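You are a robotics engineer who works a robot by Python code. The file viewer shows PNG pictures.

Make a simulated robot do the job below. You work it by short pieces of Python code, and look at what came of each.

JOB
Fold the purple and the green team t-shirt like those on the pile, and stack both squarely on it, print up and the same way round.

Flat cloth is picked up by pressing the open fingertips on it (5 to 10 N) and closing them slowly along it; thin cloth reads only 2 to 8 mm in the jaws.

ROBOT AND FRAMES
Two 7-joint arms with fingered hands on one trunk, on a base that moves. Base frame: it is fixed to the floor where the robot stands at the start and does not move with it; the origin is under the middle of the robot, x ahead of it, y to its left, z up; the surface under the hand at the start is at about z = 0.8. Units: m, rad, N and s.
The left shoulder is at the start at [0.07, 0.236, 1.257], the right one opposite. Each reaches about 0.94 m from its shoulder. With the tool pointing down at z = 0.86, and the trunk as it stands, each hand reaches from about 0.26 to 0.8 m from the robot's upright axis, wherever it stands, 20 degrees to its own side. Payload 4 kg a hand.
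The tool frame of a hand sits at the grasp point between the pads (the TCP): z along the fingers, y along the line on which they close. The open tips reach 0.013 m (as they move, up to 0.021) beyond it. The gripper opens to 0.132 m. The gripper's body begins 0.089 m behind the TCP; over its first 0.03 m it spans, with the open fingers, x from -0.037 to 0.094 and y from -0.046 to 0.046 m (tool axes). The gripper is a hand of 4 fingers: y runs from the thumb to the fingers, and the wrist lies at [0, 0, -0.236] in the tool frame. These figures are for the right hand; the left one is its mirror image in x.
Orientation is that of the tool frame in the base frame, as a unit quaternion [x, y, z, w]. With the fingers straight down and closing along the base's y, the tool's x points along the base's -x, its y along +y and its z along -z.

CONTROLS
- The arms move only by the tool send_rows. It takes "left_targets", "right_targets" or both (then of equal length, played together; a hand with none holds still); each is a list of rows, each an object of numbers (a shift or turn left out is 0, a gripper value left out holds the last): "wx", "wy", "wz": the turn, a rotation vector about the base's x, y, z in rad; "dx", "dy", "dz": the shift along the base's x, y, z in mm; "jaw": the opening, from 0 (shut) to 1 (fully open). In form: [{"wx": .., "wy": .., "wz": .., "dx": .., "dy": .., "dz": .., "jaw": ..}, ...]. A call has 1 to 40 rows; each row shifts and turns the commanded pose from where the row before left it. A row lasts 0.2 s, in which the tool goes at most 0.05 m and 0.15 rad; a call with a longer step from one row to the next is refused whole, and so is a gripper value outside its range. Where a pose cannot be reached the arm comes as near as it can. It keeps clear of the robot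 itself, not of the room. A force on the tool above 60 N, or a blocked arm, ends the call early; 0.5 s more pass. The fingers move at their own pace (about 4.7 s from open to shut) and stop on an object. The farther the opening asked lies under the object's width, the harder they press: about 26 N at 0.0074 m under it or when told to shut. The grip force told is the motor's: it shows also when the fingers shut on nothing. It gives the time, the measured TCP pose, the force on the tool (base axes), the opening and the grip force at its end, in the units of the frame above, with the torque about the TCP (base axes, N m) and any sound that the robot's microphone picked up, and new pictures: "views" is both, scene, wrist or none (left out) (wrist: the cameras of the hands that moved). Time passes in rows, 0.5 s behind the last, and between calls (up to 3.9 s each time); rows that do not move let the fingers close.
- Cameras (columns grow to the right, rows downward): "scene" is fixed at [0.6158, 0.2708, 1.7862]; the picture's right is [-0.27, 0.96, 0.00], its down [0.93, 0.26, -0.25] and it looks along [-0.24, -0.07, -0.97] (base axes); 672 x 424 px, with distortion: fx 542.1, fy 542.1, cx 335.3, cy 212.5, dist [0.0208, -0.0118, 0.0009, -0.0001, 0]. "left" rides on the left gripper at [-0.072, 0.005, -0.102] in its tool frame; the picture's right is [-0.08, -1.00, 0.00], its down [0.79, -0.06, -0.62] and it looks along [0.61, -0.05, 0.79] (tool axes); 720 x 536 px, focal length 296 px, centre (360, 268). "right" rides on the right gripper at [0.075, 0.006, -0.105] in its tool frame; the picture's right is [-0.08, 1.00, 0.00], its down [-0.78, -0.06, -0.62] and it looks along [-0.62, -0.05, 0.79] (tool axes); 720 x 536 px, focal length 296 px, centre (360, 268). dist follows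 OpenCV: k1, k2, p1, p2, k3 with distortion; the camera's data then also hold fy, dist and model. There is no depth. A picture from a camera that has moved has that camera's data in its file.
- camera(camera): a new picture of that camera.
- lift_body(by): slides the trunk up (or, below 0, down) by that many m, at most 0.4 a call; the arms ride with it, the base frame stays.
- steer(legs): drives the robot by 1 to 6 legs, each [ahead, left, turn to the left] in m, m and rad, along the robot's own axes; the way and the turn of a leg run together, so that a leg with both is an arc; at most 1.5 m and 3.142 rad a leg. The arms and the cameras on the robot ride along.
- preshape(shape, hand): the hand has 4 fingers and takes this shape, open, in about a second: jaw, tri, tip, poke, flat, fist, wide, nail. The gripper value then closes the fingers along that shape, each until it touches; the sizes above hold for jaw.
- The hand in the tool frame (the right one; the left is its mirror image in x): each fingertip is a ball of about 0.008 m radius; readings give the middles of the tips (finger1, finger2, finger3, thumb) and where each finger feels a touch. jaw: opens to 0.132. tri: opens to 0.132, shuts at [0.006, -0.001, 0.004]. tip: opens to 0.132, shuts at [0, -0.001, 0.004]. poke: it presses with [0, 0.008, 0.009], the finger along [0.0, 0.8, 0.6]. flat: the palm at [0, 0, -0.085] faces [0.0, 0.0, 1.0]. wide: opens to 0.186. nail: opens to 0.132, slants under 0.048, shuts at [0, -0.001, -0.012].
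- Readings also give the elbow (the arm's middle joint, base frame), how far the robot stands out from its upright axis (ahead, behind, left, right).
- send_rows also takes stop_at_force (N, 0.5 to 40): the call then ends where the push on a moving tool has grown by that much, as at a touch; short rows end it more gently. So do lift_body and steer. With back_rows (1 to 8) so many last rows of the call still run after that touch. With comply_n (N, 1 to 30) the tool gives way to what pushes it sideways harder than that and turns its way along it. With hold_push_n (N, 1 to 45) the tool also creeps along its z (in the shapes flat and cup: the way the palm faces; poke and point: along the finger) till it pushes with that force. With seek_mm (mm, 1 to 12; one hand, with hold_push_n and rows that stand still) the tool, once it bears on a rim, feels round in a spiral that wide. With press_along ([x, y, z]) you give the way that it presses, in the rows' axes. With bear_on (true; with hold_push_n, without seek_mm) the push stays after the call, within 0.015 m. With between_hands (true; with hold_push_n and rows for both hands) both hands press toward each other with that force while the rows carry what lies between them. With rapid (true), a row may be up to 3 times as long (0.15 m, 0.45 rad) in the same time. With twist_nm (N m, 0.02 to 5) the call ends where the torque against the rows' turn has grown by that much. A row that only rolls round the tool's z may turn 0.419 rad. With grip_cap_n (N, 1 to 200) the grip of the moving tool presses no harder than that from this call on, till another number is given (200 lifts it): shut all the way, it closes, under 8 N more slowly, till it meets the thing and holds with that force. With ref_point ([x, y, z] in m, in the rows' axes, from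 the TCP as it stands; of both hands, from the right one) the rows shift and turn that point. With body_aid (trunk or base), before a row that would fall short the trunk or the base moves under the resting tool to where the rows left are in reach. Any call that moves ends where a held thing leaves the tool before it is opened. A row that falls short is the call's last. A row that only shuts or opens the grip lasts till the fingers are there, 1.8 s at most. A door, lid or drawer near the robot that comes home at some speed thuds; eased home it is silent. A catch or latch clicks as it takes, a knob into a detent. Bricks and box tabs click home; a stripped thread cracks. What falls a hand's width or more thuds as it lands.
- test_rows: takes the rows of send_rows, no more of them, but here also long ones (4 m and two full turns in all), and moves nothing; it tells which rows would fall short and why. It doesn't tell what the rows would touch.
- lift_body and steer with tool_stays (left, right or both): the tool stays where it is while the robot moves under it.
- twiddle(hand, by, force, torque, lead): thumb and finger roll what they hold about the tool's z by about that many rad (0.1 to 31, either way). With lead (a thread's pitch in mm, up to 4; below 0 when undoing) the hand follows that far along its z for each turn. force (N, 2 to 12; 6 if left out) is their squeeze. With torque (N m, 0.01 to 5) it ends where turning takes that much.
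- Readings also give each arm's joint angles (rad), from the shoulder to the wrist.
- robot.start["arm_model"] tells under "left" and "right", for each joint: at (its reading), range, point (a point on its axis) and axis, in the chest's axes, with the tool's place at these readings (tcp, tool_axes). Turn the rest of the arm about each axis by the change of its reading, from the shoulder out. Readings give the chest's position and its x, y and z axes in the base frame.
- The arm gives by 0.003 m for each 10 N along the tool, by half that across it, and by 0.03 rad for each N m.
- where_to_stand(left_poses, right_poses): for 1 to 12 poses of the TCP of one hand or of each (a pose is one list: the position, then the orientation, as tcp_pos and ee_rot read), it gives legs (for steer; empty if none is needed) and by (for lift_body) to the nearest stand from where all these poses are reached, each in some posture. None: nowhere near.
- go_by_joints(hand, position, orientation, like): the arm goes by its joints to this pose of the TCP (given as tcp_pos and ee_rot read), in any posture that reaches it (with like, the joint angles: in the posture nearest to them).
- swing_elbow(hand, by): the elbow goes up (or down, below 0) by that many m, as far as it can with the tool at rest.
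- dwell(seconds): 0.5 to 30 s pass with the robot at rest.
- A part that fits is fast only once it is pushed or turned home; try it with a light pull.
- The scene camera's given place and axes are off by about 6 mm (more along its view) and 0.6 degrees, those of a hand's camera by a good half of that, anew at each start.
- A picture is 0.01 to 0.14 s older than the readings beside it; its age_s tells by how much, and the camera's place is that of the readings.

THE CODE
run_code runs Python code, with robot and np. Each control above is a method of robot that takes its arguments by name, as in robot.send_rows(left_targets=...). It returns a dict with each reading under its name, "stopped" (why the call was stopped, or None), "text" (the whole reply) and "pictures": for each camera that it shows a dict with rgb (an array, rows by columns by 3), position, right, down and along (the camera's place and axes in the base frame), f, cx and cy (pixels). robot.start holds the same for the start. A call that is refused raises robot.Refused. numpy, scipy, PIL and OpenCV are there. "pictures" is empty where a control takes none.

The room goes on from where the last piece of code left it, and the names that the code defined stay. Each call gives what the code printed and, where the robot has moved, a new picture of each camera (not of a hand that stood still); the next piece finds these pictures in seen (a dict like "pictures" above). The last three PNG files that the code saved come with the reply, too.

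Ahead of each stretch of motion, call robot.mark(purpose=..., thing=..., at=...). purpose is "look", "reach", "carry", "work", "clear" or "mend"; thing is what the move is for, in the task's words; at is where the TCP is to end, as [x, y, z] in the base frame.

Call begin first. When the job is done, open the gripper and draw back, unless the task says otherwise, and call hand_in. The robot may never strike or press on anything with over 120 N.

Request:
begin()

```text
The code runs in /workdir/runs/start0.
t: 0.0
left_tcp_pos: [0.3953, 0.5507, 1.1131]
left_ee_rot: [-0.003, 1.0, 0.0, 0.0]
left_wrist_force: [0.0, 0.0, 0.0]
left_wrist_torque: [0.0, 0.0, 0.0]
left_width: 0.1318
left_grasp_force: 0.1
left_shape: jaw
left_fingertips: [[-0.0233, 0.0745, 0.0045], [-0.0005, 0.0742, 0.0046], [0.0228, 0.0736, 0.0055], [0.0006, -0.0764, 0.0036]]
left_joint angles: [-0.037, 2.426, -0.3, 1.857, -0.953, 0.716, -2.731]
left_elbow: [0.11, 0.4701, 1.512]
right_tcp_pos: [0.4099, 0.0435, 1.1289]
right_ee_rot: [-0.003, 1.0, -0.002, 0.001]
right_wrist_force: [0.0, 0.0, 0.0]
right_wrist_torque: [0.0, 0.0, 0.0]
right_width: 0.132
right_grasp_force: 0.0
right_shape: jaw
right_fingertips: [[0.0228, 0.0738, 0.004], [0.0, 0.0735, 0.0056], [-0.0235, 0.0746, 0.0048], [0.0003, -0.0747, 0.0042]]
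right_joint angles: [2.55, 0.044, -2.058, 1.908, -0.808, 0.78, 1.925]
right_elbow: [0.2771, -0.2231, 1.5378]
trunk travel left (down, up): [-0.736, 0.204]
robot x, y, heading: [-0.0005, 0.0002, -0.001]
stands out: [0.5, 0.29, 0.63, 0.3]
chest position: [0.0034, 0.0025, 1.2565]
chest axes: [[1.0, 0.0, -0.0025], [0.0, 1.0, -0.0019], [0.0025, 0.0019, 1.0]]
at 0 s; pictures: scene, right, left
```

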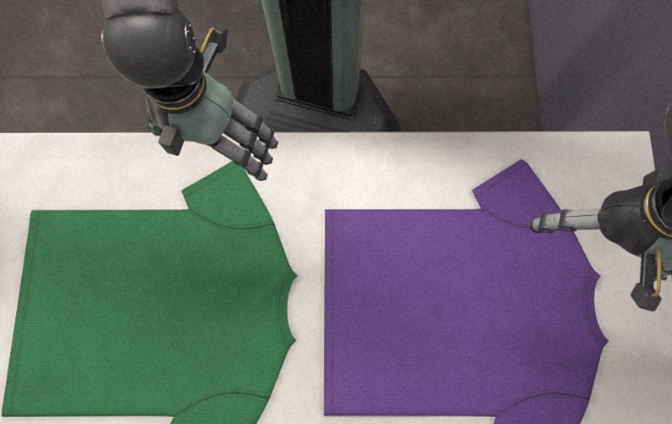

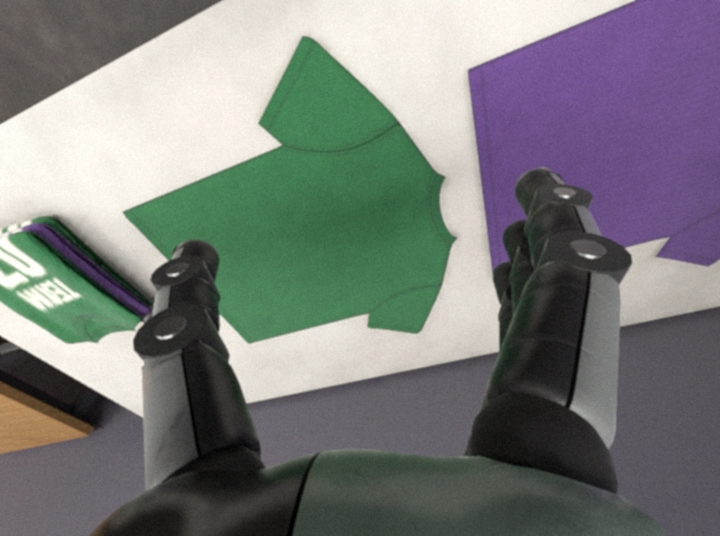

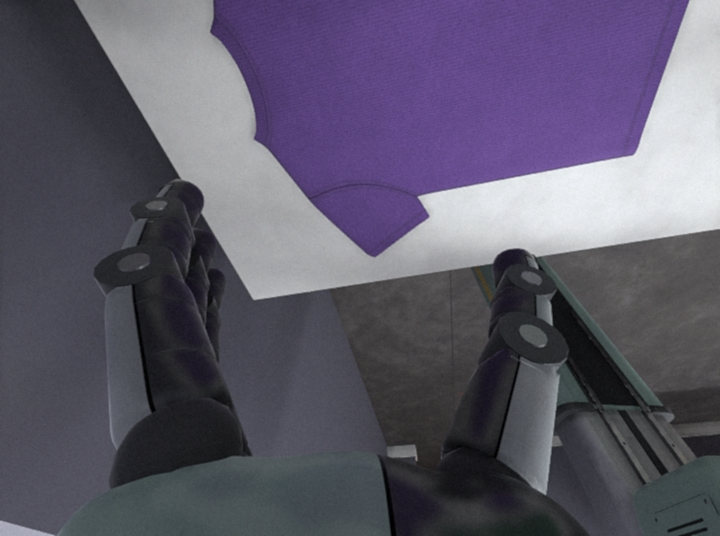

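```python
import pprint
S=robot.start
for k,v in S.items():
    if k not in('pictures','text'): print(k, v)
for k,p in S['pictures'].items():
    print(k,{a:(b if a!='rgb' else b.shape) for a,b in p.items()})
print([m for m in dir(robot) if not m.startswith('_')])
```

```text
stopped None
t 0.0
left_tcp_pos [0.3953, 0.5507, 1.1131]
left_ee_rot [-0.003, 1.0, 0.0, 0.0]
left_wrist_force [0.0, 0.0, 0.0]
left_wrist_torque [0.0, 0.0, 0.0]
left_width 0.1318
left_grasp_force 0.1
left_shape jaw
left_fingertips [[-0.0233, 0.0745, 0.0045], [-0.0005, 0.0742, 0.0046], [0.0228, 0.0736, 0.0055], [0.0006, -0.0764, 0.0036]]
left_joint angles [-0.037, 2.426, -0.3, 1.857, -0.953, 0.716, -2.731]
left_elbow [0.11, 0.4701, 1.512]
right_tcp_pos [0.4099, 0.0435, 1.1289]
right_ee_rot [-0.003, 1.0, -0.002, 0.001]
right_wrist_force [0.0, 0.0, 0.0]
right_wrist_torque [0.0, 0.0, 0.0]
right_width 0.132
right_grasp_force 0.0
right_shape jaw
right_fingertips [[0.0228, 0.0738, 0.004], [0.0, 0.0735, 0.0056], [-0.0235, 0.0746, 0.0048], [0.0003, -0.0747, 0.0042]]
right_joint angles [2.55, 0.044, -2.058, 1.908, -0.808, 0.78, 1.925]
right_elbow [0.2771, -0.2231, 1.5378]
trunk travel left (down, up) [-0.736, 0.204]
robot x, y, heading [-0.0005, 0.0002, -0.001]
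stands out [0.5, 0.29, 0.63, 0.3]
chest position [0.0034, 0.0025, 1.2565]
chest axes [[1.0, 0.0, -0.0025], [0.0, 1.0, -0.0019], [0.0025, 0.0019, 1.0]]
arm_model {'left': {'at': [-0.03735, 2.42636, -0.30089, 1.8572, -0.95365, 0.71541, -2.73092], 'range': [[-1.15192, 2.96706], [-0.40143, 2.56563], [-2.56563, 2.56563], [0.03491, 2.51327], [-1.46608, 1.46608], [-2.00713, 2.00713], [-3.00197, 3.00197]], 'point': [[0.0668, 0.1599, 0.0008], [0.0668, 0.2331, 0.0009], [0.0695, 0.3013, 0.0796], [0.1057, 0.4674, 0.2563], [0.3675, 0.4976, 0.1562], [0.3881, 0.5452, 0.0973], [0.3884, 0.5454, 0.0423]], 'axis': [[0.0, -1.0, -0.0019], [0.9994, 0.0001, -0.0349], [-0.0263, -0.6543, -0.7558], [-0.318, 0.7222, -0.6142], [-0.2931, -0.691, -0.6608], [-0.9194, 0.3933, -0.0036], [-0.0058, -0.0045, 1.0]], 'slides': [False, False, False, False, False, False, False], 'tcp': [0.3895, 0.5462, -0.1391], 'tool_axes': [[-1.0, -0.0065, -0.0059], [-0.0065, 1.0, 0.0045], [0.0058, 0.0045, -1.0]]}, 'right': {'at': [2.54958, 0.04328, -2.05862, 1.90834, -0.80791, 0.77964, 1.9258], 'range': [[-1.15192, 2.96706], [-0.40143, 2.56563], [-2.56563, 2.56563], [0.03491, 2.51327], [-1.46608, 1.46608], [-2.00713, 2.00713], [-3.00197, 3.00197]], 'point': [[0.0668, -0.1646, 0.0001], [0.0668, -0.2379, 0.0], [0.1247, -0.2426, 0.0865], [0.2726, -0.2258, 0.2813], [0.3504, 0.0197, 0.1665], [0.4025, 0.0392, 0.1111], [0.4029, 0.0392, 0.0561]], 'axis': [[0.0, -1.0, -0.0019], [0.8312, 0.0011, -0.5559], [0.5554, -0.0448, 0.8304], [-0.723, 0.4673, 0.5088], [0.6601, 0.2501, 0.7083], [-0.3524, 0.9359, -0.0021], [0.0077, 0.0007, -1.0]], 'slides': [False, False, False, False, False, False, False], 'tcp': [0.4043, 0.0393, -0.1253], 'tool_axes': [[-1.0, -0.0051, -0.0077], [-0.0051, 1.0, 0.0007], [0.0077, 0.0007, -1.0]]}}
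scene {'position': array([0.6158, 0.2708, 1.7862]), 'right': array([-0.2711,  0.9625,  0.    ]), 'down': array([ 0.9313,  0.2623, -0.2528]), 'along': array([-0.2433, -0.0685, -0.9675]), 'f': 542.1, 'cx': 335.3, 'cy': 212.5, 'fy': 542.1, 'dist': array([ 0.0208, -0.0118,  0.0009, -0.0001,  0.    ]), 'model': 'radial', 'age_s': 0.064, 'rgb': (424, 672, 3)}
right {'position': array([0.3348, 0.049 , 1.2339]), 'right': array([ 0.0736,  0.9973, -0.0028]), 'down': array([ 0.7833, -0.056 ,  0.6191]), 'along': array([ 0.6173, -0.0478, -0.7853]), 'f': 296.4, 'cx': 360.0, 'cy': 268.0, 'age_s': 0.049, 'rgb': (536, 720, 3)}
left {'position': array([0.4678, 0.5573, 1.2145]), 'right': array([ 8.270e-02, -9.966e-01, -8.000e-04]), 'down': array([-0.7851, -0.0656,  0.6159]), 'along': array([-0.6138, -0.0504, -0.7878]), 'f': 296.4, 'cx': 360.0, 'cy': 268.0, 'age_s': 0.027, 'rgb': (536, 720, 3)}
['Refused', 'start']
at 0 s; pictures: none, as the robot has not moved
```

```python
import cv2, os
from PIL import Image
from scipy.spatial.transform import Rotation as Rot
def proj(p, P):
    P=np.asarray(P,float); d=P-p['position']
    x=d@p['right']; y=d@p['down']; z=d@p['along']
    xn=x/z; yn=y/z
    if 'dist' in p:
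        k1,k2,p1,p2,k3=p['dist']; r2=xn*xn+yn*yn
        f=1+k1*r2+k2*r2**2+k3*r2**3
        xn,yn=xn*f+2*p1*xn*yn+p2*(r2+2*xn*xn), yn*f+p1*(r2+2*yn*yn)+2*p2*xn*yn
    u=p['f']*xn+p['cx']; v=p.get('fy',p['f'])*yn+p['cy']
    u=np.where(z>0.01,u,-1e4)
    return np.stack([u,v],-1)
def ray(p,uv):
    u,v=uv
    if 'dist' in p:
        K=np.array([[p['f'],0,p['cx']],[0,p['fy'],p['cy']],[0,0,1]])
        xn,yn=cv2.undistortPoints(np.array([[[u,v]]],float),K,np.array(p['dist']))[0,0]
    else:
        xn=(u-p['cx'])/p['f']; yn=(v-p['cy'])/p['f']
    d=xn*p['right']+yn*p['down']+p['along']
    return d/np.linalg.norm(d)
def hit(p,uv,z=0.8):
    d=ray(p,uv); t=(z-p['position'][2])/d[2]
    return p['position']+t*d
P0=S['pictures']
for k,p in P0.items():
    Image.fromarray(p['rgb']).resize((p['rgb'].shape[1]*2,p['rgb'].shape[0]*2),Image.LANCZOS).save(f's0_{k}.png')
print(os.getcwd())
```

```text
/workdir/runs/start0
at 0 s; pictures: s0_scene.png, s0_right.png, s0_left.png
```

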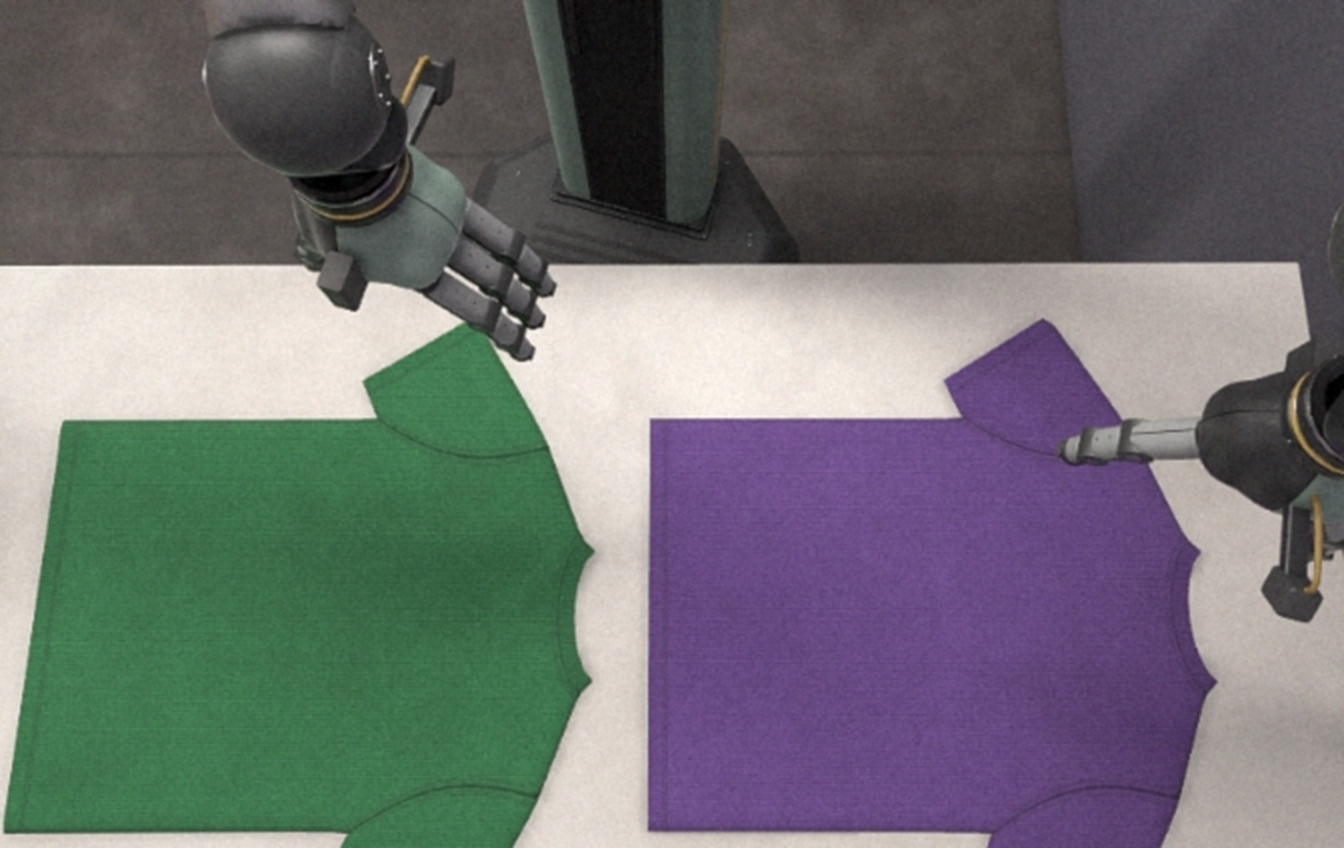

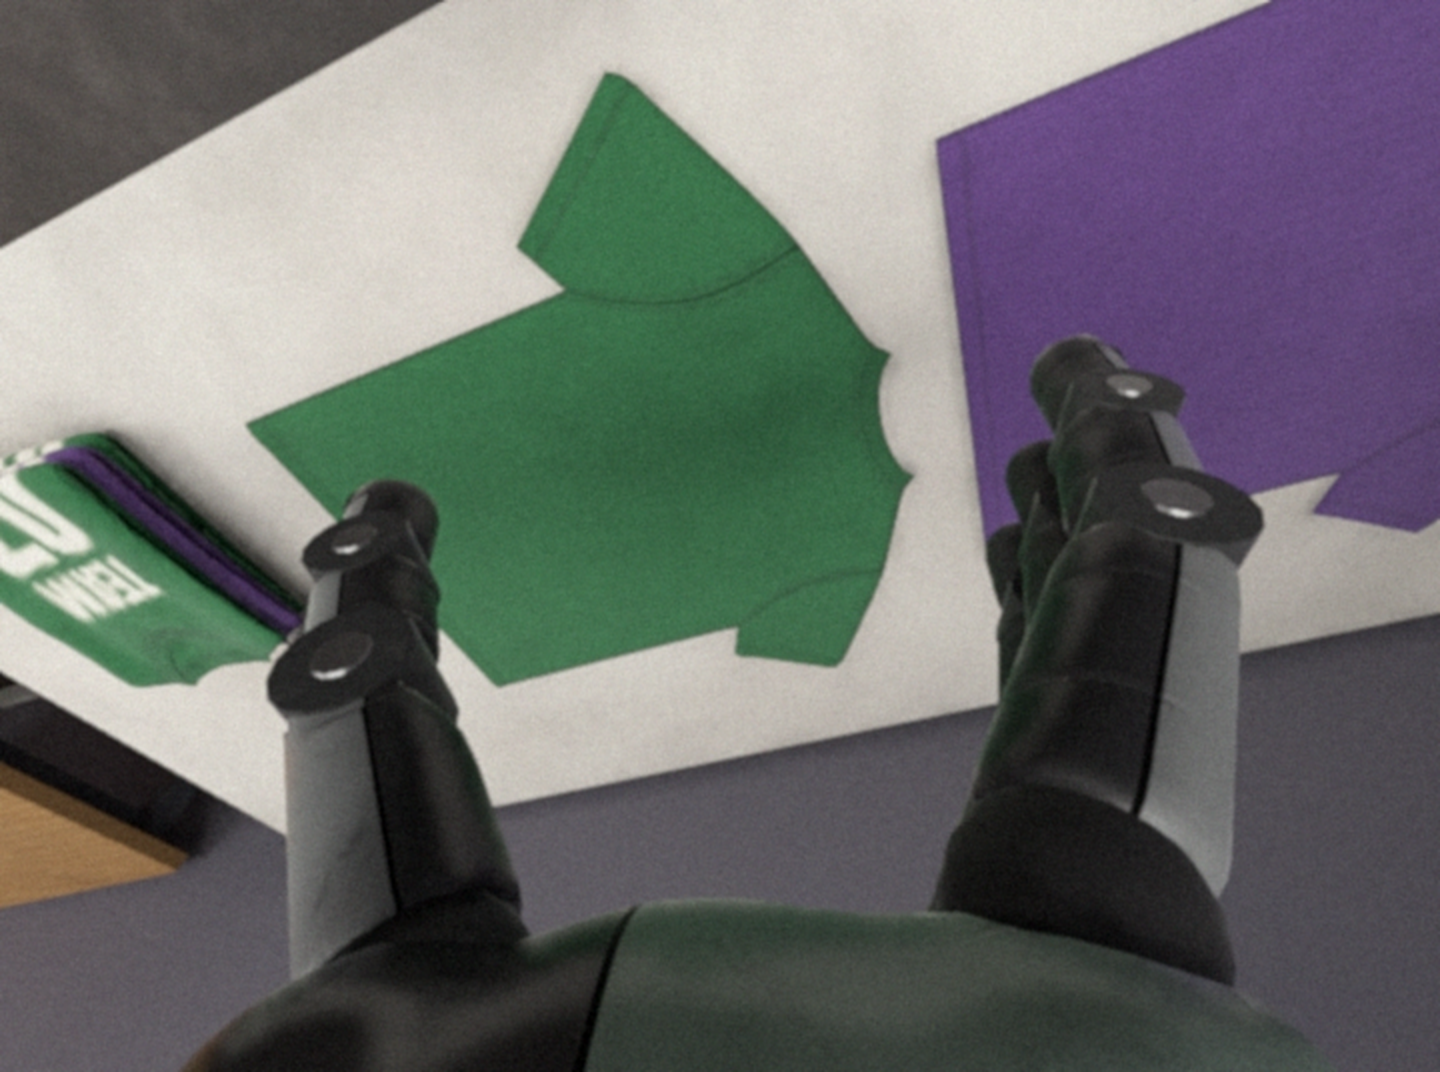

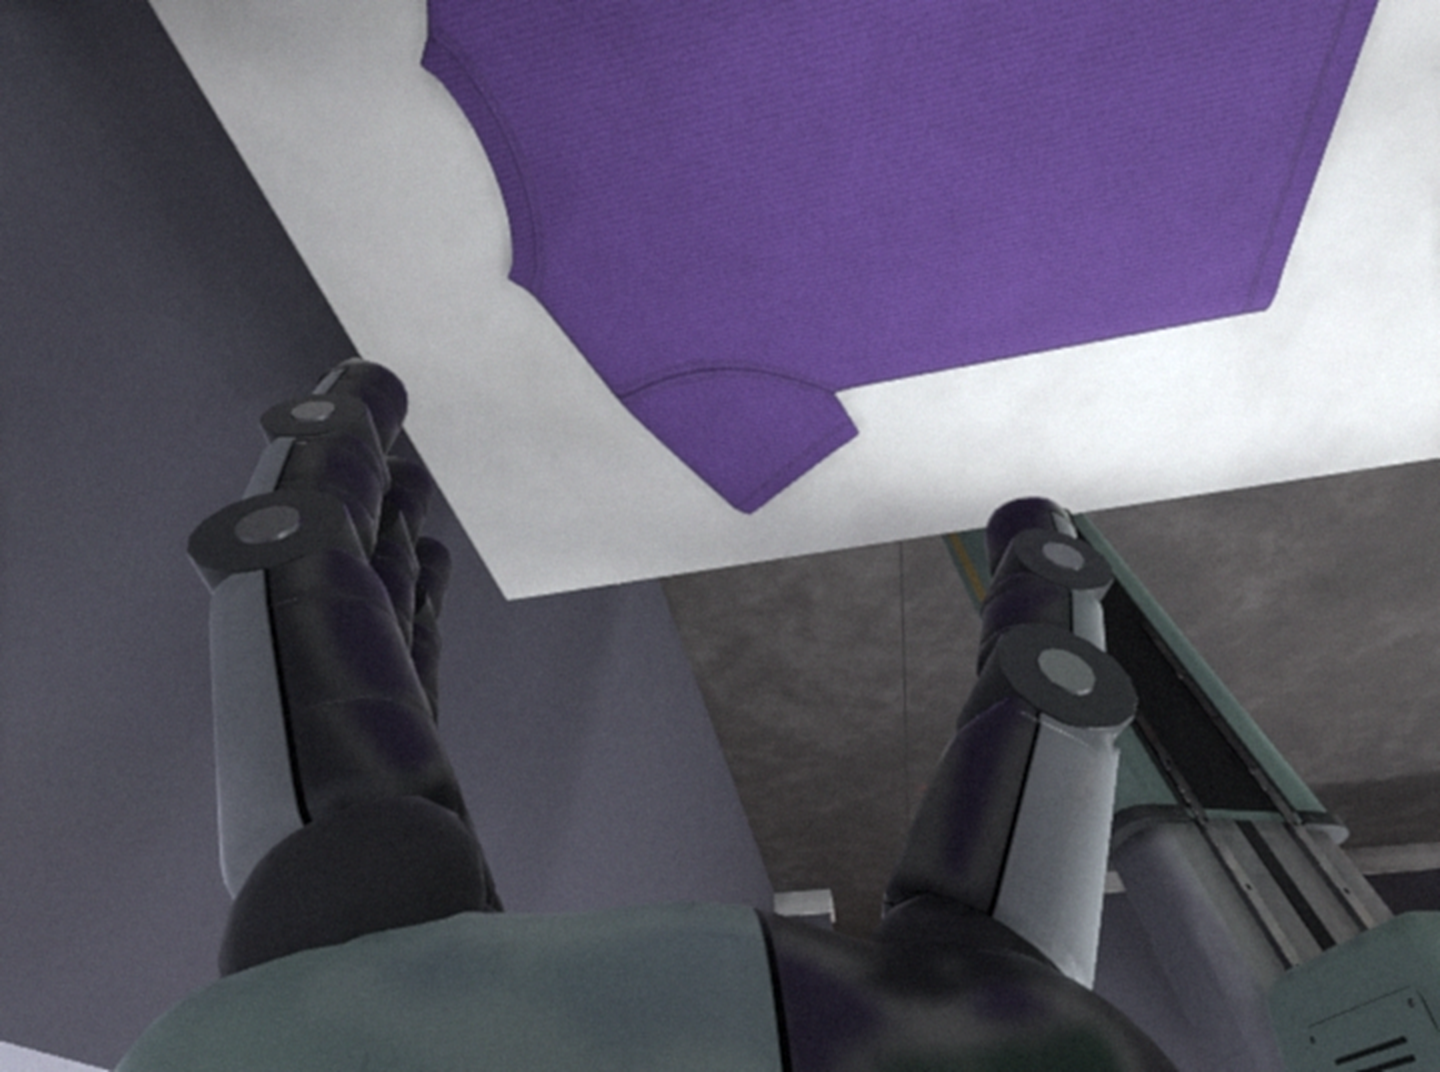

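```python
sc=P0['scene']
e1=hit(sc,(0,266/2)); e2=hit(sc,(1298/2,262/2))
d=e2-e1; print(e1,e2,np.degrees(np.arctan2(-d[0],d[1])))
for nm,pts in dict(p=[(651,419),(961,418),(649,830),(991,831)],g=[(64,421),(377,420),(4,832),(345,832)]).items():
    H=[hit(sc,(u/2-.25,v/2-.25)) for u,v in pts]
    for i in (0,2):
        d=H[i+1]-H[i]; print(nm,np.degrees(np.arctan2(-d[0],d[1])))
TH=np.radians(15.8)
A=np.array([np.cos(TH),np.sin(TH),0]); B=np.array([-np.sin(TH),np.cos(TH),0]); Z=np.array([0,0,1.])
def W(a,b,z): return a*A+b*B+z*Z
def T(P): P=np.asarray(P); return np.array([P@A,P@B,P[2]])
def ortho(p,z=0.8,ar=(0.1,1.1),br=(-1.1,0.8),res=0.00125,grid=0.1,name=None):
    # picture as the robot sees it: far = up, left = left
    aa=np.arange(ar[1],ar[0],-res); bb=np.arange(br[1],br[0],-res)
    G=aa[:,None,None]*A+bb[None,:,None]*B+z*Z
    uv=proj(p,G).astype(np.float32)
    im=cv2.remap(p['rgb'],uv[...,0],uv[...,1],cv2.INTER_CUBIC)
    im=np.ascontiguousarray(im)
    if grid:
        ov=im.copy()
        for a in np.arange(np.ceil(ar[0]/grid)*grid,ar[1],grid):
            r=int(round((ar[1]-a)/res)); cv2.line(ov,(0,r),(im.shape[1],r),(255,0,0),1)
        for b in np.arange(np.ceil(br[0]/grid)*grid,br[1],grid):
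            c=int(round((br[1]-b)/res)); cv2.line(ov,(c,0),(c,im.shape[0]),(255,0,0),1)
        im=cv2.addWeighted(ov,0.35,im,0.65,0)
        for a in np.arange(np.ceil(ar[0]/grid)*grid,ar[1],grid):
            r=int(round((ar[1]-a)/res)); cv2.putText(im,f'{a:.2f}',(2,r-2),0,0.4,(255,255,0),1)
        for b in np.arange(np.ceil(br[0]/grid)*grid,br[1],grid):
            c=int(round((br[1]-b)/res)); cv2.putText(im,f'{b:.2f}',(c+2,12),0,0.4,(0,120,255),1)
    if name: Image.fromarray(im).save(name)
    return im
for k in P0: ortho(P0[k],name=f'o_{k}.png')
```

```text
[ 0.39034876 -0.46934401  0.8       ] [0.04412978 0.74411696 0.8       ] 15.92425845459315
p 15.933411812340385
p 15.672446776828352
g 15.880932305406459
g 15.464779920394285
at 0 s; pictures: o_scene.png, o_right.png, o_left.png
```

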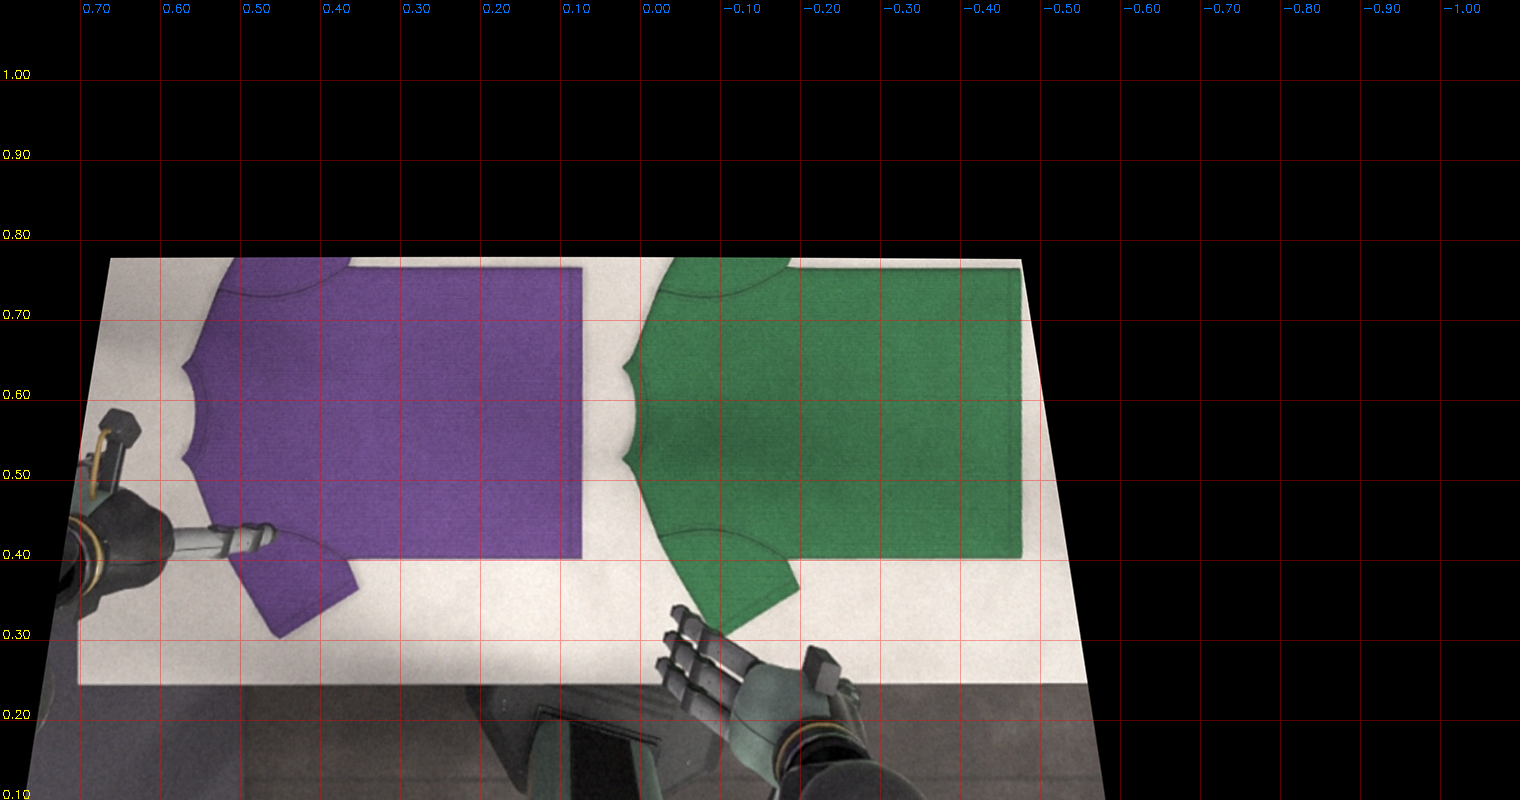

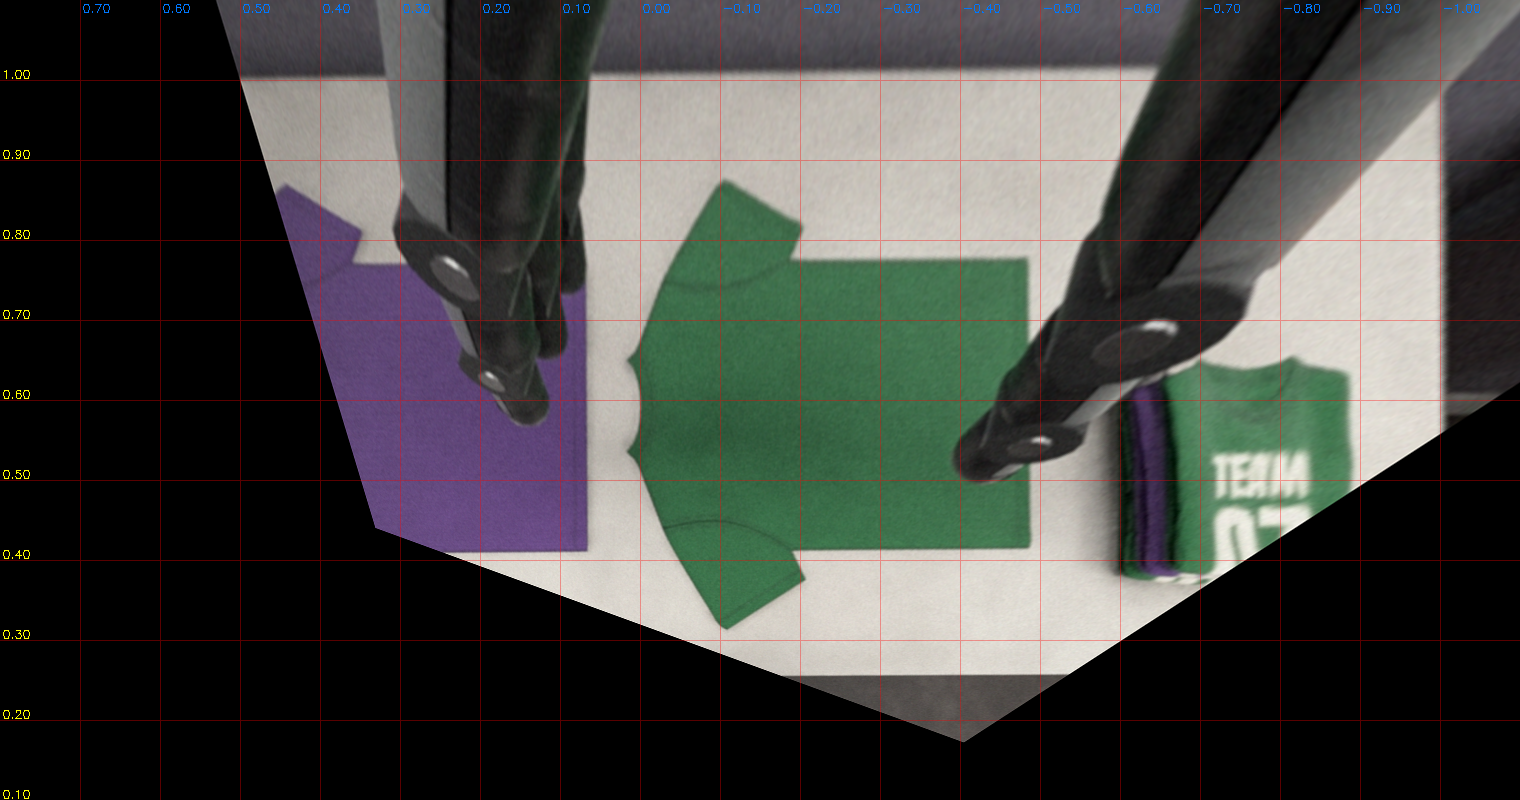

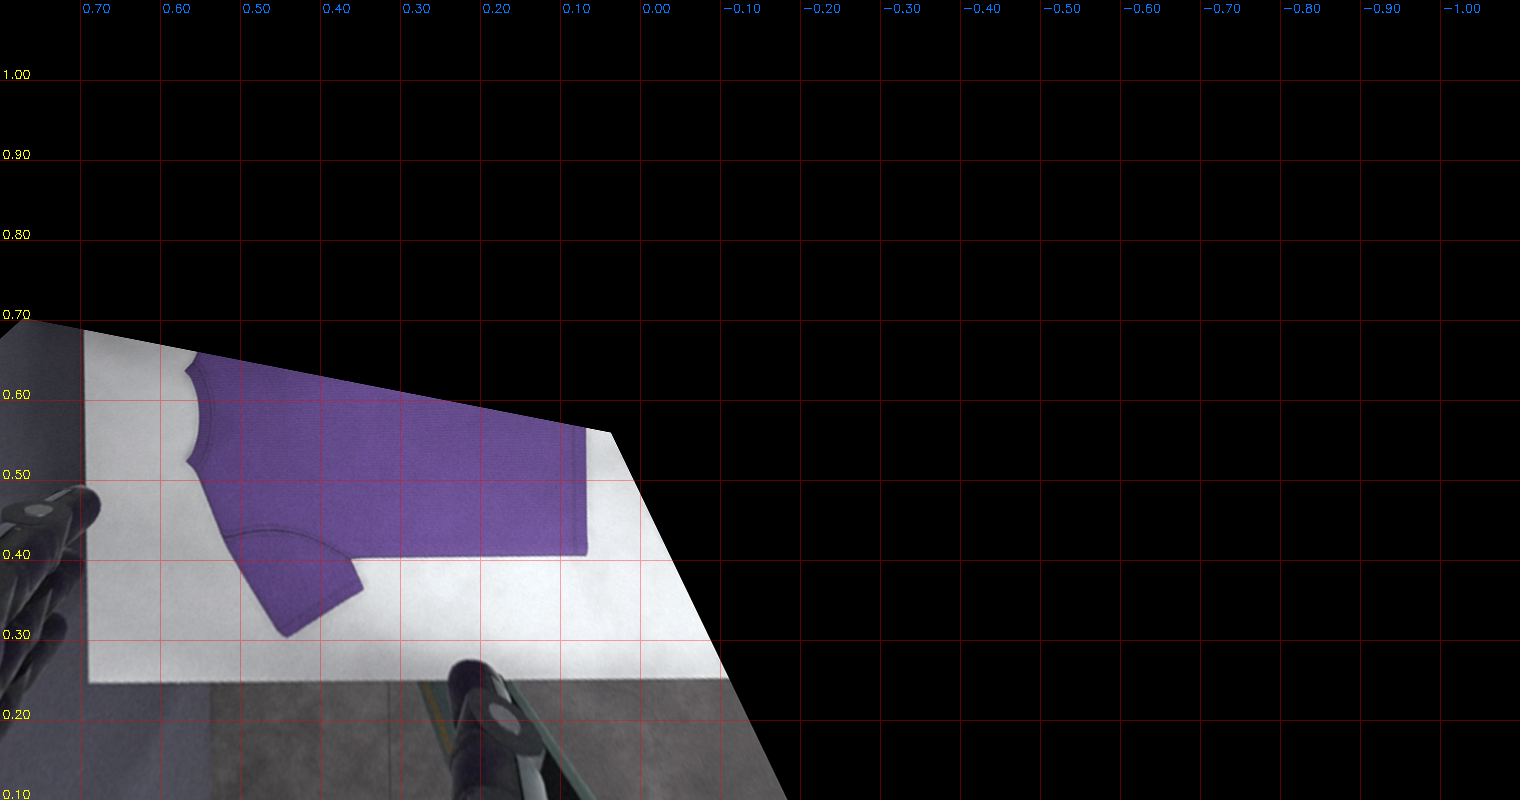

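```python
ims=[robot.camera(camera='right')['pictures']['right'] for i in range(4)]
pr=dict(ims[-1]); pr['rgb']=np.mean([i['rgb'] for i in ims],0).astype(np.uint8)
def crop(p,box,s,name):
    x0,y0,x1,y1=box
    im=cv2.resize(p['rgb'][y0:y1,x0:x1],None,fx=s,fy=s,interpolation=cv2.INTER_CUBIC)
    Image.fromarray(im).save(name)
crop(pr,(0,200,170,360),7,'c1.png')
ortho(pr,z=0.845,ar=(0.3,0.7),br=(-0.9,-0.45),res=0.0005,grid=0.05,name='c2.png')
print('wall',T(hit(sc,(1080/2,258/2),0)),T(hit(sc,(1058/2,2/2),0)))
print('wall L',T(hit(P0['left'],(662/2,582/2),0)),T(hit(P0['left'],(772/2,890/2),0)))
for z in (0.2,0.3,0.4): print(z,[hit(sc,(u/2,v/2),z).round(3) for u,v in [(556,195),(706,236),(798,250),(735,145),(487,165)]])
```

```text
wall [-0.10517084  0.81819844  0.        ] [-0.62530281  0.8258254   0.        ]
wall L [-0.45776191  0.78039095  0.        ] [-2.52907858  0.76302808  0.        ]
0.2 [array([-0.1  , -0.121,  0.2  ]), array([-0.096,  0.129,  0.2  ]), array([-0.112,  0.275,  0.2  ]), array([-0.263,  0.132,  0.2  ]), array([-0.12 , -0.244,  0.2  ])]
0.3 [array([-0.054, -0.096,  0.3  ]), array([-0.051,  0.138,  0.3  ]), array([-0.066,  0.274,  0.3  ]), array([-0.207,  0.141,  0.3  ]), array([-0.073, -0.211,  0.3  ])]
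0.4 [array([-0.009, -0.072,  0.4  ]), array([-0.006,  0.147,  0.4  ]), array([-0.021,  0.274,  0.4  ]), array([-0.152,  0.149,  0.4  ]), array([-0.027, -0.179,  0.4  ])]
at 0 s; pictures: c1.png, c2.png
```

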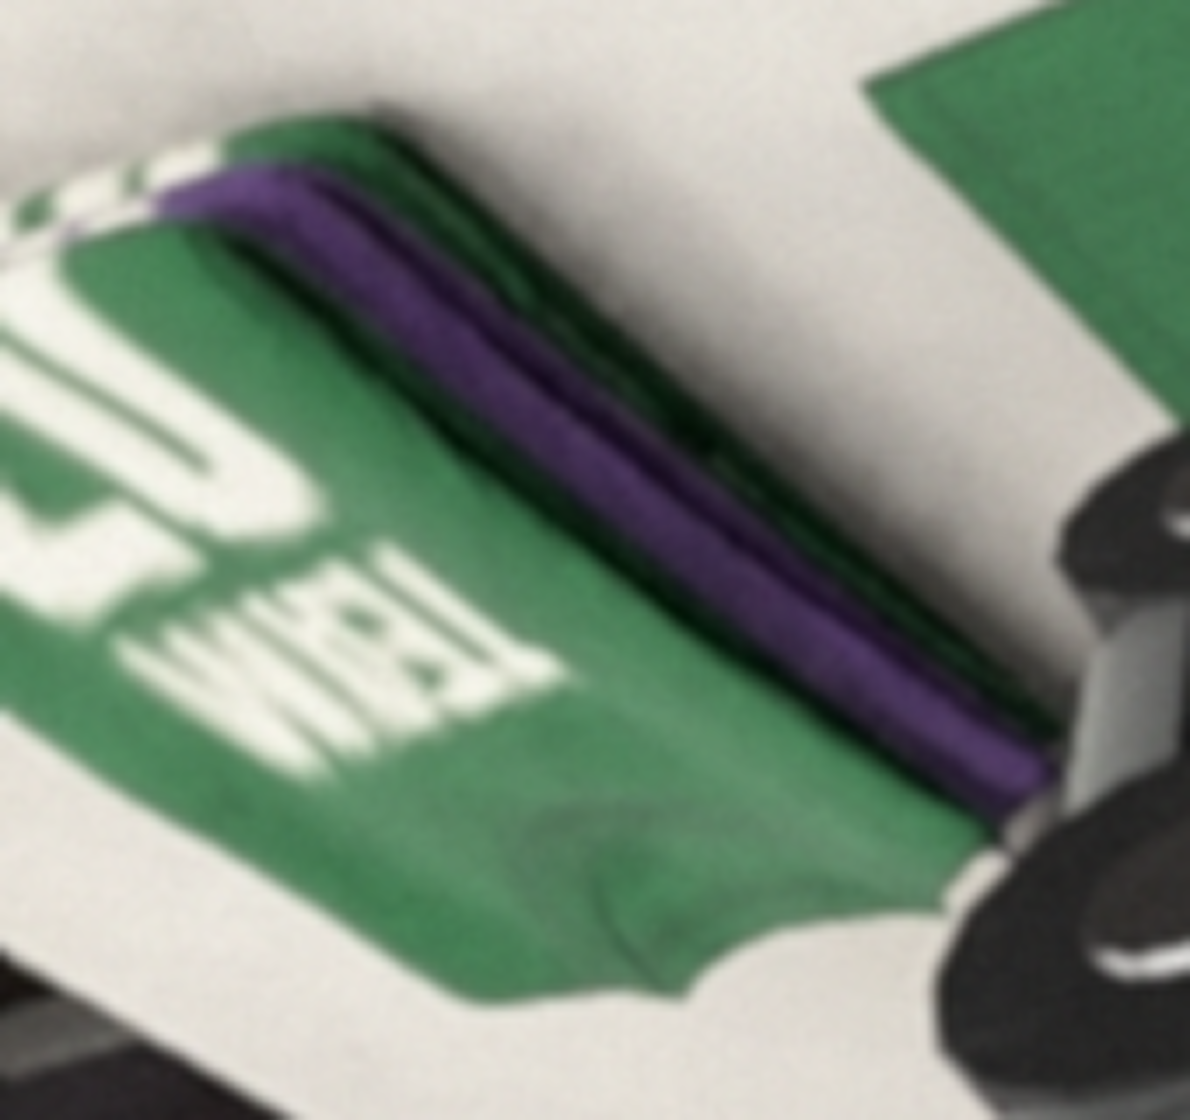

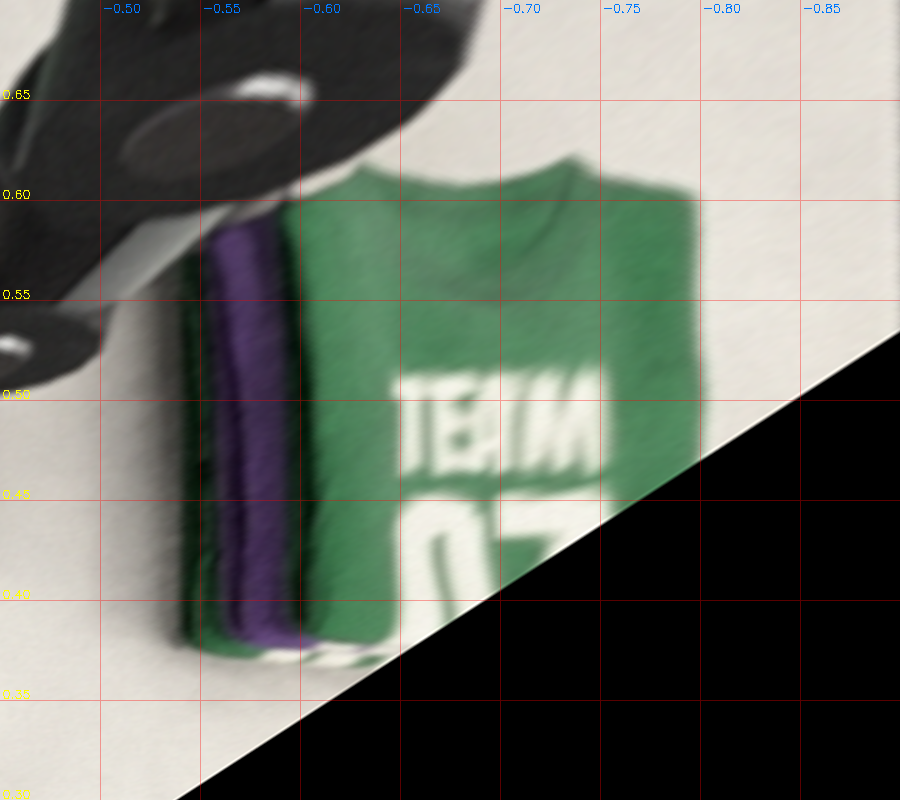

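```python
RT=Rot.from_rotvec([0,0,TH])
def ori(yaw,tilt=0,tdir=0):
    """table frame: tool y (thumb->fingers) points at yaw deg (0=+a, 90=+b); fingers lean by tilt deg toward direction tdir"""
    y=np.array([np.cos(np.radians(yaw)),np.sin(np.radians(yaw)),0]); z=np.array([0,0,-1.]); x=np.cross(y,z)
    R=Rot.from_matrix(np.stack([x,y,z],1))
    d=np.array([np.cos(np.radians(tdir)),np.sin(np.radians(tdir)),0])
    return RT*Rot.from_rotvec(np.cross(z,d)*np.radians(tilt))*R
def pose(a,b,z,R): return [float(v) for v in list(W(a,b,z))+list(R.as_quat())]
AM=S['arm_model']
def fk(h,q):
    m=AM[h]; R=np.eye(3); t=np.zeros(3); pts=[]; axs=[]
    for i in range(7):
        p=R@np.array(m['point'][i])+t; ax=R@np.array(m['axis'][i]); ax/=np.linalg.norm(ax)
        pts.append(p); axs.append(ax)
        Ri=Rot.from_rotvec(ax*(q[i]-m['at'][i])).as_matrix()
        R=Ri@R; t=Ri@(t-p)+p
    return R@np.array(m['tcp'])+t, R@np.array(m['tool_axes']).T, np.array(pts), np.array(axs)
for h in('left','right'):
    print(h,[ (q4,round(np.linalg.norm(fk(h,[0,0,0,q4,0,0,0])[2][5]-fk(h,[0,0,0,q4,0,0,0])[2][1]),3)) for q4 in (0.035,0.2,0.4,0.6,0.8,1.0,2.0,2.5)])
L=[pose(0.34,0.445,0.812,ori(180)),pose(0.63,0.445,0.83,ori(180,30,180)),pose(0.825,0.445,0.812,ori(180)),pose(0.54,0.445,0.83,ori(180,40,0))]
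Rr=[pose(0.42,0.10,0.812,ori(180)),pose(0.55,0.10,0.83,ori(180,30,180)),pose(0.745,0.10,0.812,ori(180)),pose(0.62,0.10,0.83,ori(180,40,0))]
print(robot.where_to_stand(left_poses=L,right_poses=Rr)['text'])
print(robot.where_to_stand(left_poses=L[:2],right_poses=Rr[:2])['text'])
pl=P0['left']
for uv in [(1270,1000),(1330,935),(1430,912),(1120,830),(1340,820)]:
    d=ray(pl,(uv[0]/2,uv[1]/2))
    print(uv,[(pl['position']+d*(x-pl['position'][0])/d[0]).round(3) for x in (-0.05,0.05,0.13)])
```

```text
left [(0.035, np.float64(0.707)), (0.2, np.float64(0.709)), (0.4, np.float64(0.704)), (0.6, np.float64(0.693)), (0.8, np.float64(0.675)), (1.0, np.float64(0.65)), (2.0, np.float64(0.434)), (2.5, np.float64(0.282))]
right [(0.035, np.float64(0.707)), (0.2, np.float64(0.709)), (0.4, np.float64(0.704)), (0.6, np.float64(0.693)), (0.8, np.float64(0.675)), (1.0, np.float64(0.65)), (2.0, np.float64(0.434)), (2.5, np.float64(0.282))]
legs: [[0.225, 0.225, 0.0], [0.0, 0.0, 0.262]]
by: 0.1
legs: [[0.225, 0.075, 0.0], [0.0, 0.0, 0.262]]
by: 0.0
(1270, 1000) [array([-0.05 ,  0.096,  1.077]), array([0.05 , 0.185, 1.103]), array([0.13 , 0.256, 1.125])]
(1330, 935) [array([-0.05 ,  0.009,  1.031]), array([0.05 , 0.115, 1.067]), array([0.13 , 0.199, 1.095])]
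(1430, 912) [array([-0.05 , -0.1  ,  1.011]), array([0.05 , 0.027, 1.05 ]), array([0.13 , 0.128, 1.082])]
(1120, 830) [array([-0.05 ,  0.144,  0.951]), array([0.05 , 0.224, 1.002]), array([0.13 , 0.288, 1.042])]
(1340, 820) [array([-0.05 , -0.087,  0.932]), array([0.05 , 0.037, 0.986]), array([0.13 , 0.137, 1.03 ])]
at 0 s; pictures: scene
```

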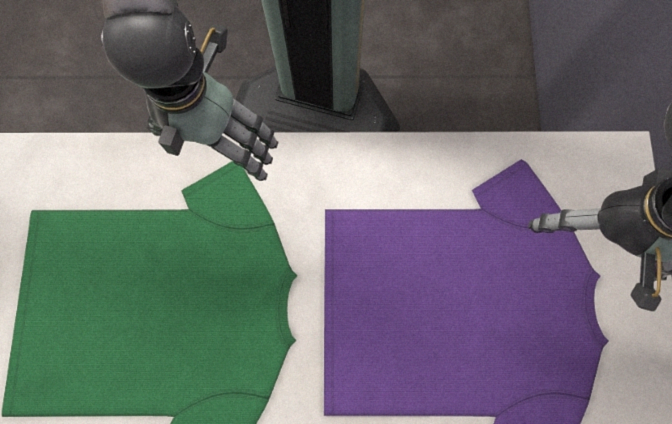

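```python
from scipy.spatial.transform import Slerp
def rodr(ax,t):
    K=np.array([[0,-ax[2],ax[1]],[ax[2],0,-ax[0]],[-ax[1],ax[0],0]]); return np.eye(3)+np.sin(t)*K+(1-np.cos(t))*K@K
AMn={h:{k:np.array(v,float) for k,v in AM[h].items()} for h in AM}
def fk(h,q):
    m=AMn[h]; R=np.eye(3); t=np.zeros(3); pts=[]; axs=[]
    for i in range(7):
        p=R@m['point'][i]+t; ax=R@m['axis'][i]; ax=ax/np.linalg.norm(ax)
        pts.append(p); axs.append(ax)
        Ri=rodr(ax,q[i]-m['at'][i]); R=Ri@R; t=Ri@(t-p)+p
    return R@m['tcp']+t, R@m['tool_axes'].T, np.array(pts), np.array(axs)
def chest(st):
    a,b,hd,dz=st; Rc=rodr(Z,TH+np.radians(hd)); return W(a,b,1.2555+dz)+Rc@np.array([0.004,0.003,0]),Rc
def ik(h,q,P,R,st,n=25):
    c,Rc=chest(st); p=Rc.T@(P-c); Rm=Rc.T@R.as_matrix(); rg=AMn[h]['range']; q=np.array(q,float)
    mid=rg.mean(1); hw=(rg[:,1]-rg[:,0])/2
    for i in range(n):
        x,Rx,pts,axs=fk(h,q)
        e=np.r_[p-x,0.3*Rot.from_matrix(Rm@Rx.T).as_rotvec()]
        J=np.r_[np.cross(axs,x-pts).T,0.3*axs.T]
        Ji=J.T@np.linalg.inv(J@J.T+1e-4*np.eye(6))
        u=(q-mid)/hw; g=-0.15*u**9/hw if i<n-5 else 0*u
        dq=Ji@e+(np.eye(7)-Ji@J)@g
        q=np.clip(q+dq*min(1,0.3/max(1e-9,abs(dq).max())),rg[:,0]+.02,rg[:,1]-.02)
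    x,Rx,pts,axs=fk(h,q)
    return q,np.linalg.norm(np.r_[p-x,0.3*Rot.from_matrix(Rm@Rx.T).as_rotvec()]),np.array([T(c+Rc@k) for k in pts])
def sim(h,q,st,keys,pr=True):
    c,Rc=chest(st); x,Rx,_,_=fk(h,q); P=c+Rc@x; R=Rot.from_matrix(Rc@Rx); out=[]
    for (a,b,z,R2) in keys:
        P2=W(a,b,z); sl=Slerp([0,1],Rot.concatenate([R,R2]))
        for s in np.linspace(0,1,7)[1:]: q,e,pts=ik(h,q,P+(P2-P)*s,sl(s),st,14)
        P,R=P2,R2; out.append(pts)
        if pr: print(h,(a,b,z),'err %.0f'%(e*1000),q.round(2),'elb',pts[3].round(2))
    return q,out
for st in [(0.15,0.02,0,0),(0.16,0.14,0,0),(0.19,0.14,0,0.06)]:
    print(st)
    sim('left',S['left_joint angles'],st,[(0.35,0.445,0.812,ori(180)),(0.49,0.445,0.96,ori(180)),(0.63,0.445,0.83,ori(180,30,180)),(0.825,0.445,0.812,ori(180)),(0.54,0.445,0.83,ori(180,45,0))])
    sim('right',S['right_joint angles'],st,[(0.42,0.1,0.812,ori(180)),(0.55,0.1,0.83,ori(180,40,180)),(0.745,0.1,0.812,ori(180)),(0.62,0.1,0.83,ori(180,45,0))])
```

```text
(0.15, 0.02, 0, 0)
left (0.35, 0.445, 0.812) err 0 [ 0.19  1.86 -1.08  2.41 -0.72 -0.37 -1.09] elb [0.22 0.6  1.33]
left (0.49, 0.445, 0.96) err 0 [-0.07  1.86 -0.07  2.3  -1.27  0.13 -0.82] elb [0.26 0.59 1.35]
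left (0.63, 0.445, 0.83) err 123 [-1.13  2.55  0.25  1.23 -0.87  0.93 -0.92] elb [0.5  0.44 1.35]
left (0.825, 0.445, 0.812) err 197 [-1.13  2.55  0.27  0.99 -0.43  0.71 -0.68] elb [0.5  0.44 1.35]
left (0.54, 0.445, 0.83) err 0 [-0.58  1.8  -0.71  2.26  0.61 -0.54 -1.72] elb [0.27 0.6  1.29]
right (0.42, 0.1, 0.812) err 0 [ 1.76 -0.31 -2.16  1.99 -0.91 -0.07  0.64] elb [ 0.54 -0.08  1.3 ]
right (0.55, 0.1, 0.83) err 0 [ 1.55 -0.34 -2.36  0.93 -1.1   1.11 -0.3 ] elb [ 0.54 -0.08  1.23]
right (0.745, 0.1, 0.812) err 0 [ 1.54 -0.31 -2.23  0.75 -1.07  0.44 -0.38] elb [ 0.54 -0.08  1.23]
right (0.62, 0.1, 0.83) err 0 [ 1.56 -0.36 -2.21  1.74 -1.42 -0.77  0.71] elb [ 0.54 -0.07  1.23]
(0.16, 0.14, 0, 0)
left (0.35, 0.445, 0.812) err 53 [-0.07  1.34 -0.57  2.49 -1.44 -0.67 -0.52] elb [0.25 0.71 1.16]
left (0.49, 0.445, 0.96) err 10 [ 1.99  1.24 -1.97  2.49 -1.45  0.08 -0.33] elb [0.36 0.7  1.3 ]
left (0.63, 0.445, 0.83) err 0 [ 1.67  0.47 -2.37  1.26 -1.29  0.67 -0.91] elb [0.55 0.51 1.27]
left (0.825, 0.445, 0.812) err 0 [ 1.55  0.4  -2.17  0.87 -1.08  0.37 -1.01] elb [0.56 0.49 1.23]
left (0.54, 0.445, 0.83) err 0 [ 0.92  1.38 -2.23  2.42  0.87 -0.87 -2.17] elb [0.29 0.71 1.19]
right (0.42, 0.1, 0.812) err 0 [ 1.81 -0.08 -2.32  2.3  -0.82 -0.27  0.6 ] elb [ 0.57 -0.04  1.32]
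right (0.55, 0.1, 0.83) err 0 [ 1.62  0.02 -2.28  1.33 -1.11  0.88 -0.33] elb [ 0.58 -0.08  1.25]
right (0.745, 0.1, 0.812) err 0 [ 1.62  0.07 -2.15  1.22 -1.04  0.24 -0.38] elb [ 0.58 -0.09  1.26]
right (0.62, 0.1, 0.83) err 0 [ 1.65 -0.19 -2.39  2.07 -1.4  -0.9   0.91] elb [ 0.57 -0.01  1.26]
(0.19, 0.14, 0, 0.06)
left (0.35, 0.445, 0.812) err 0 [-0.24  1.36 -0.73  2.46 -1.01 -0.85 -0.88] elb [0.26 0.71 1.22]
left (0.49, 0.445, 0.96) err 26 [ 1.44  1.3  -1.63  2.49 -1.45 -0.16 -0.35] elb [0.38 0.7  1.3 ]
left (0.63, 0.445, 0.83) err 0 [ 1.51  0.53 -2.25  1.26 -1.28  0.51 -0.9 ] elb [0.57 0.53 1.28]
left (0.825, 0.445, 0.812) err 0 [ 1.44  0.46 -2.09  0.94 -1.02  0.23 -1.  ] elb [0.58 0.51 1.26]
left (0.54, 0.445, 0.83) err 0 [ 0.7   1.24 -2.22  2.27  1.09 -0.78 -2.25] elb [0.33 0.7  1.2 ]
right (0.42, 0.1, 0.812) err 0 [ 1.59 -0.12 -2.38  2.21 -0.86 -0.43  0.58] elb [ 0.6  -0.03  1.3 ]
right (0.55, 0.1, 0.83) err 0 [ 1.46  0.04 -2.23  1.29 -1.12  0.73 -0.35] elb [ 0.6  -0.08  1.26]
right (0.745, 0.1, 0.812) err 0 [ 1.49  0.09 -2.12  1.23 -1.02  0.1  -0.38] elb [ 0.61 -0.1   1.27]
right (0.62, 0.1, 0.83) err 4 [ 1.45 -0.26 -2.48  1.95 -1.45 -1.    1.  ] elb [0.59 0.01 1.25]
at 0 s; pictures: none, as the robot has not moved
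```

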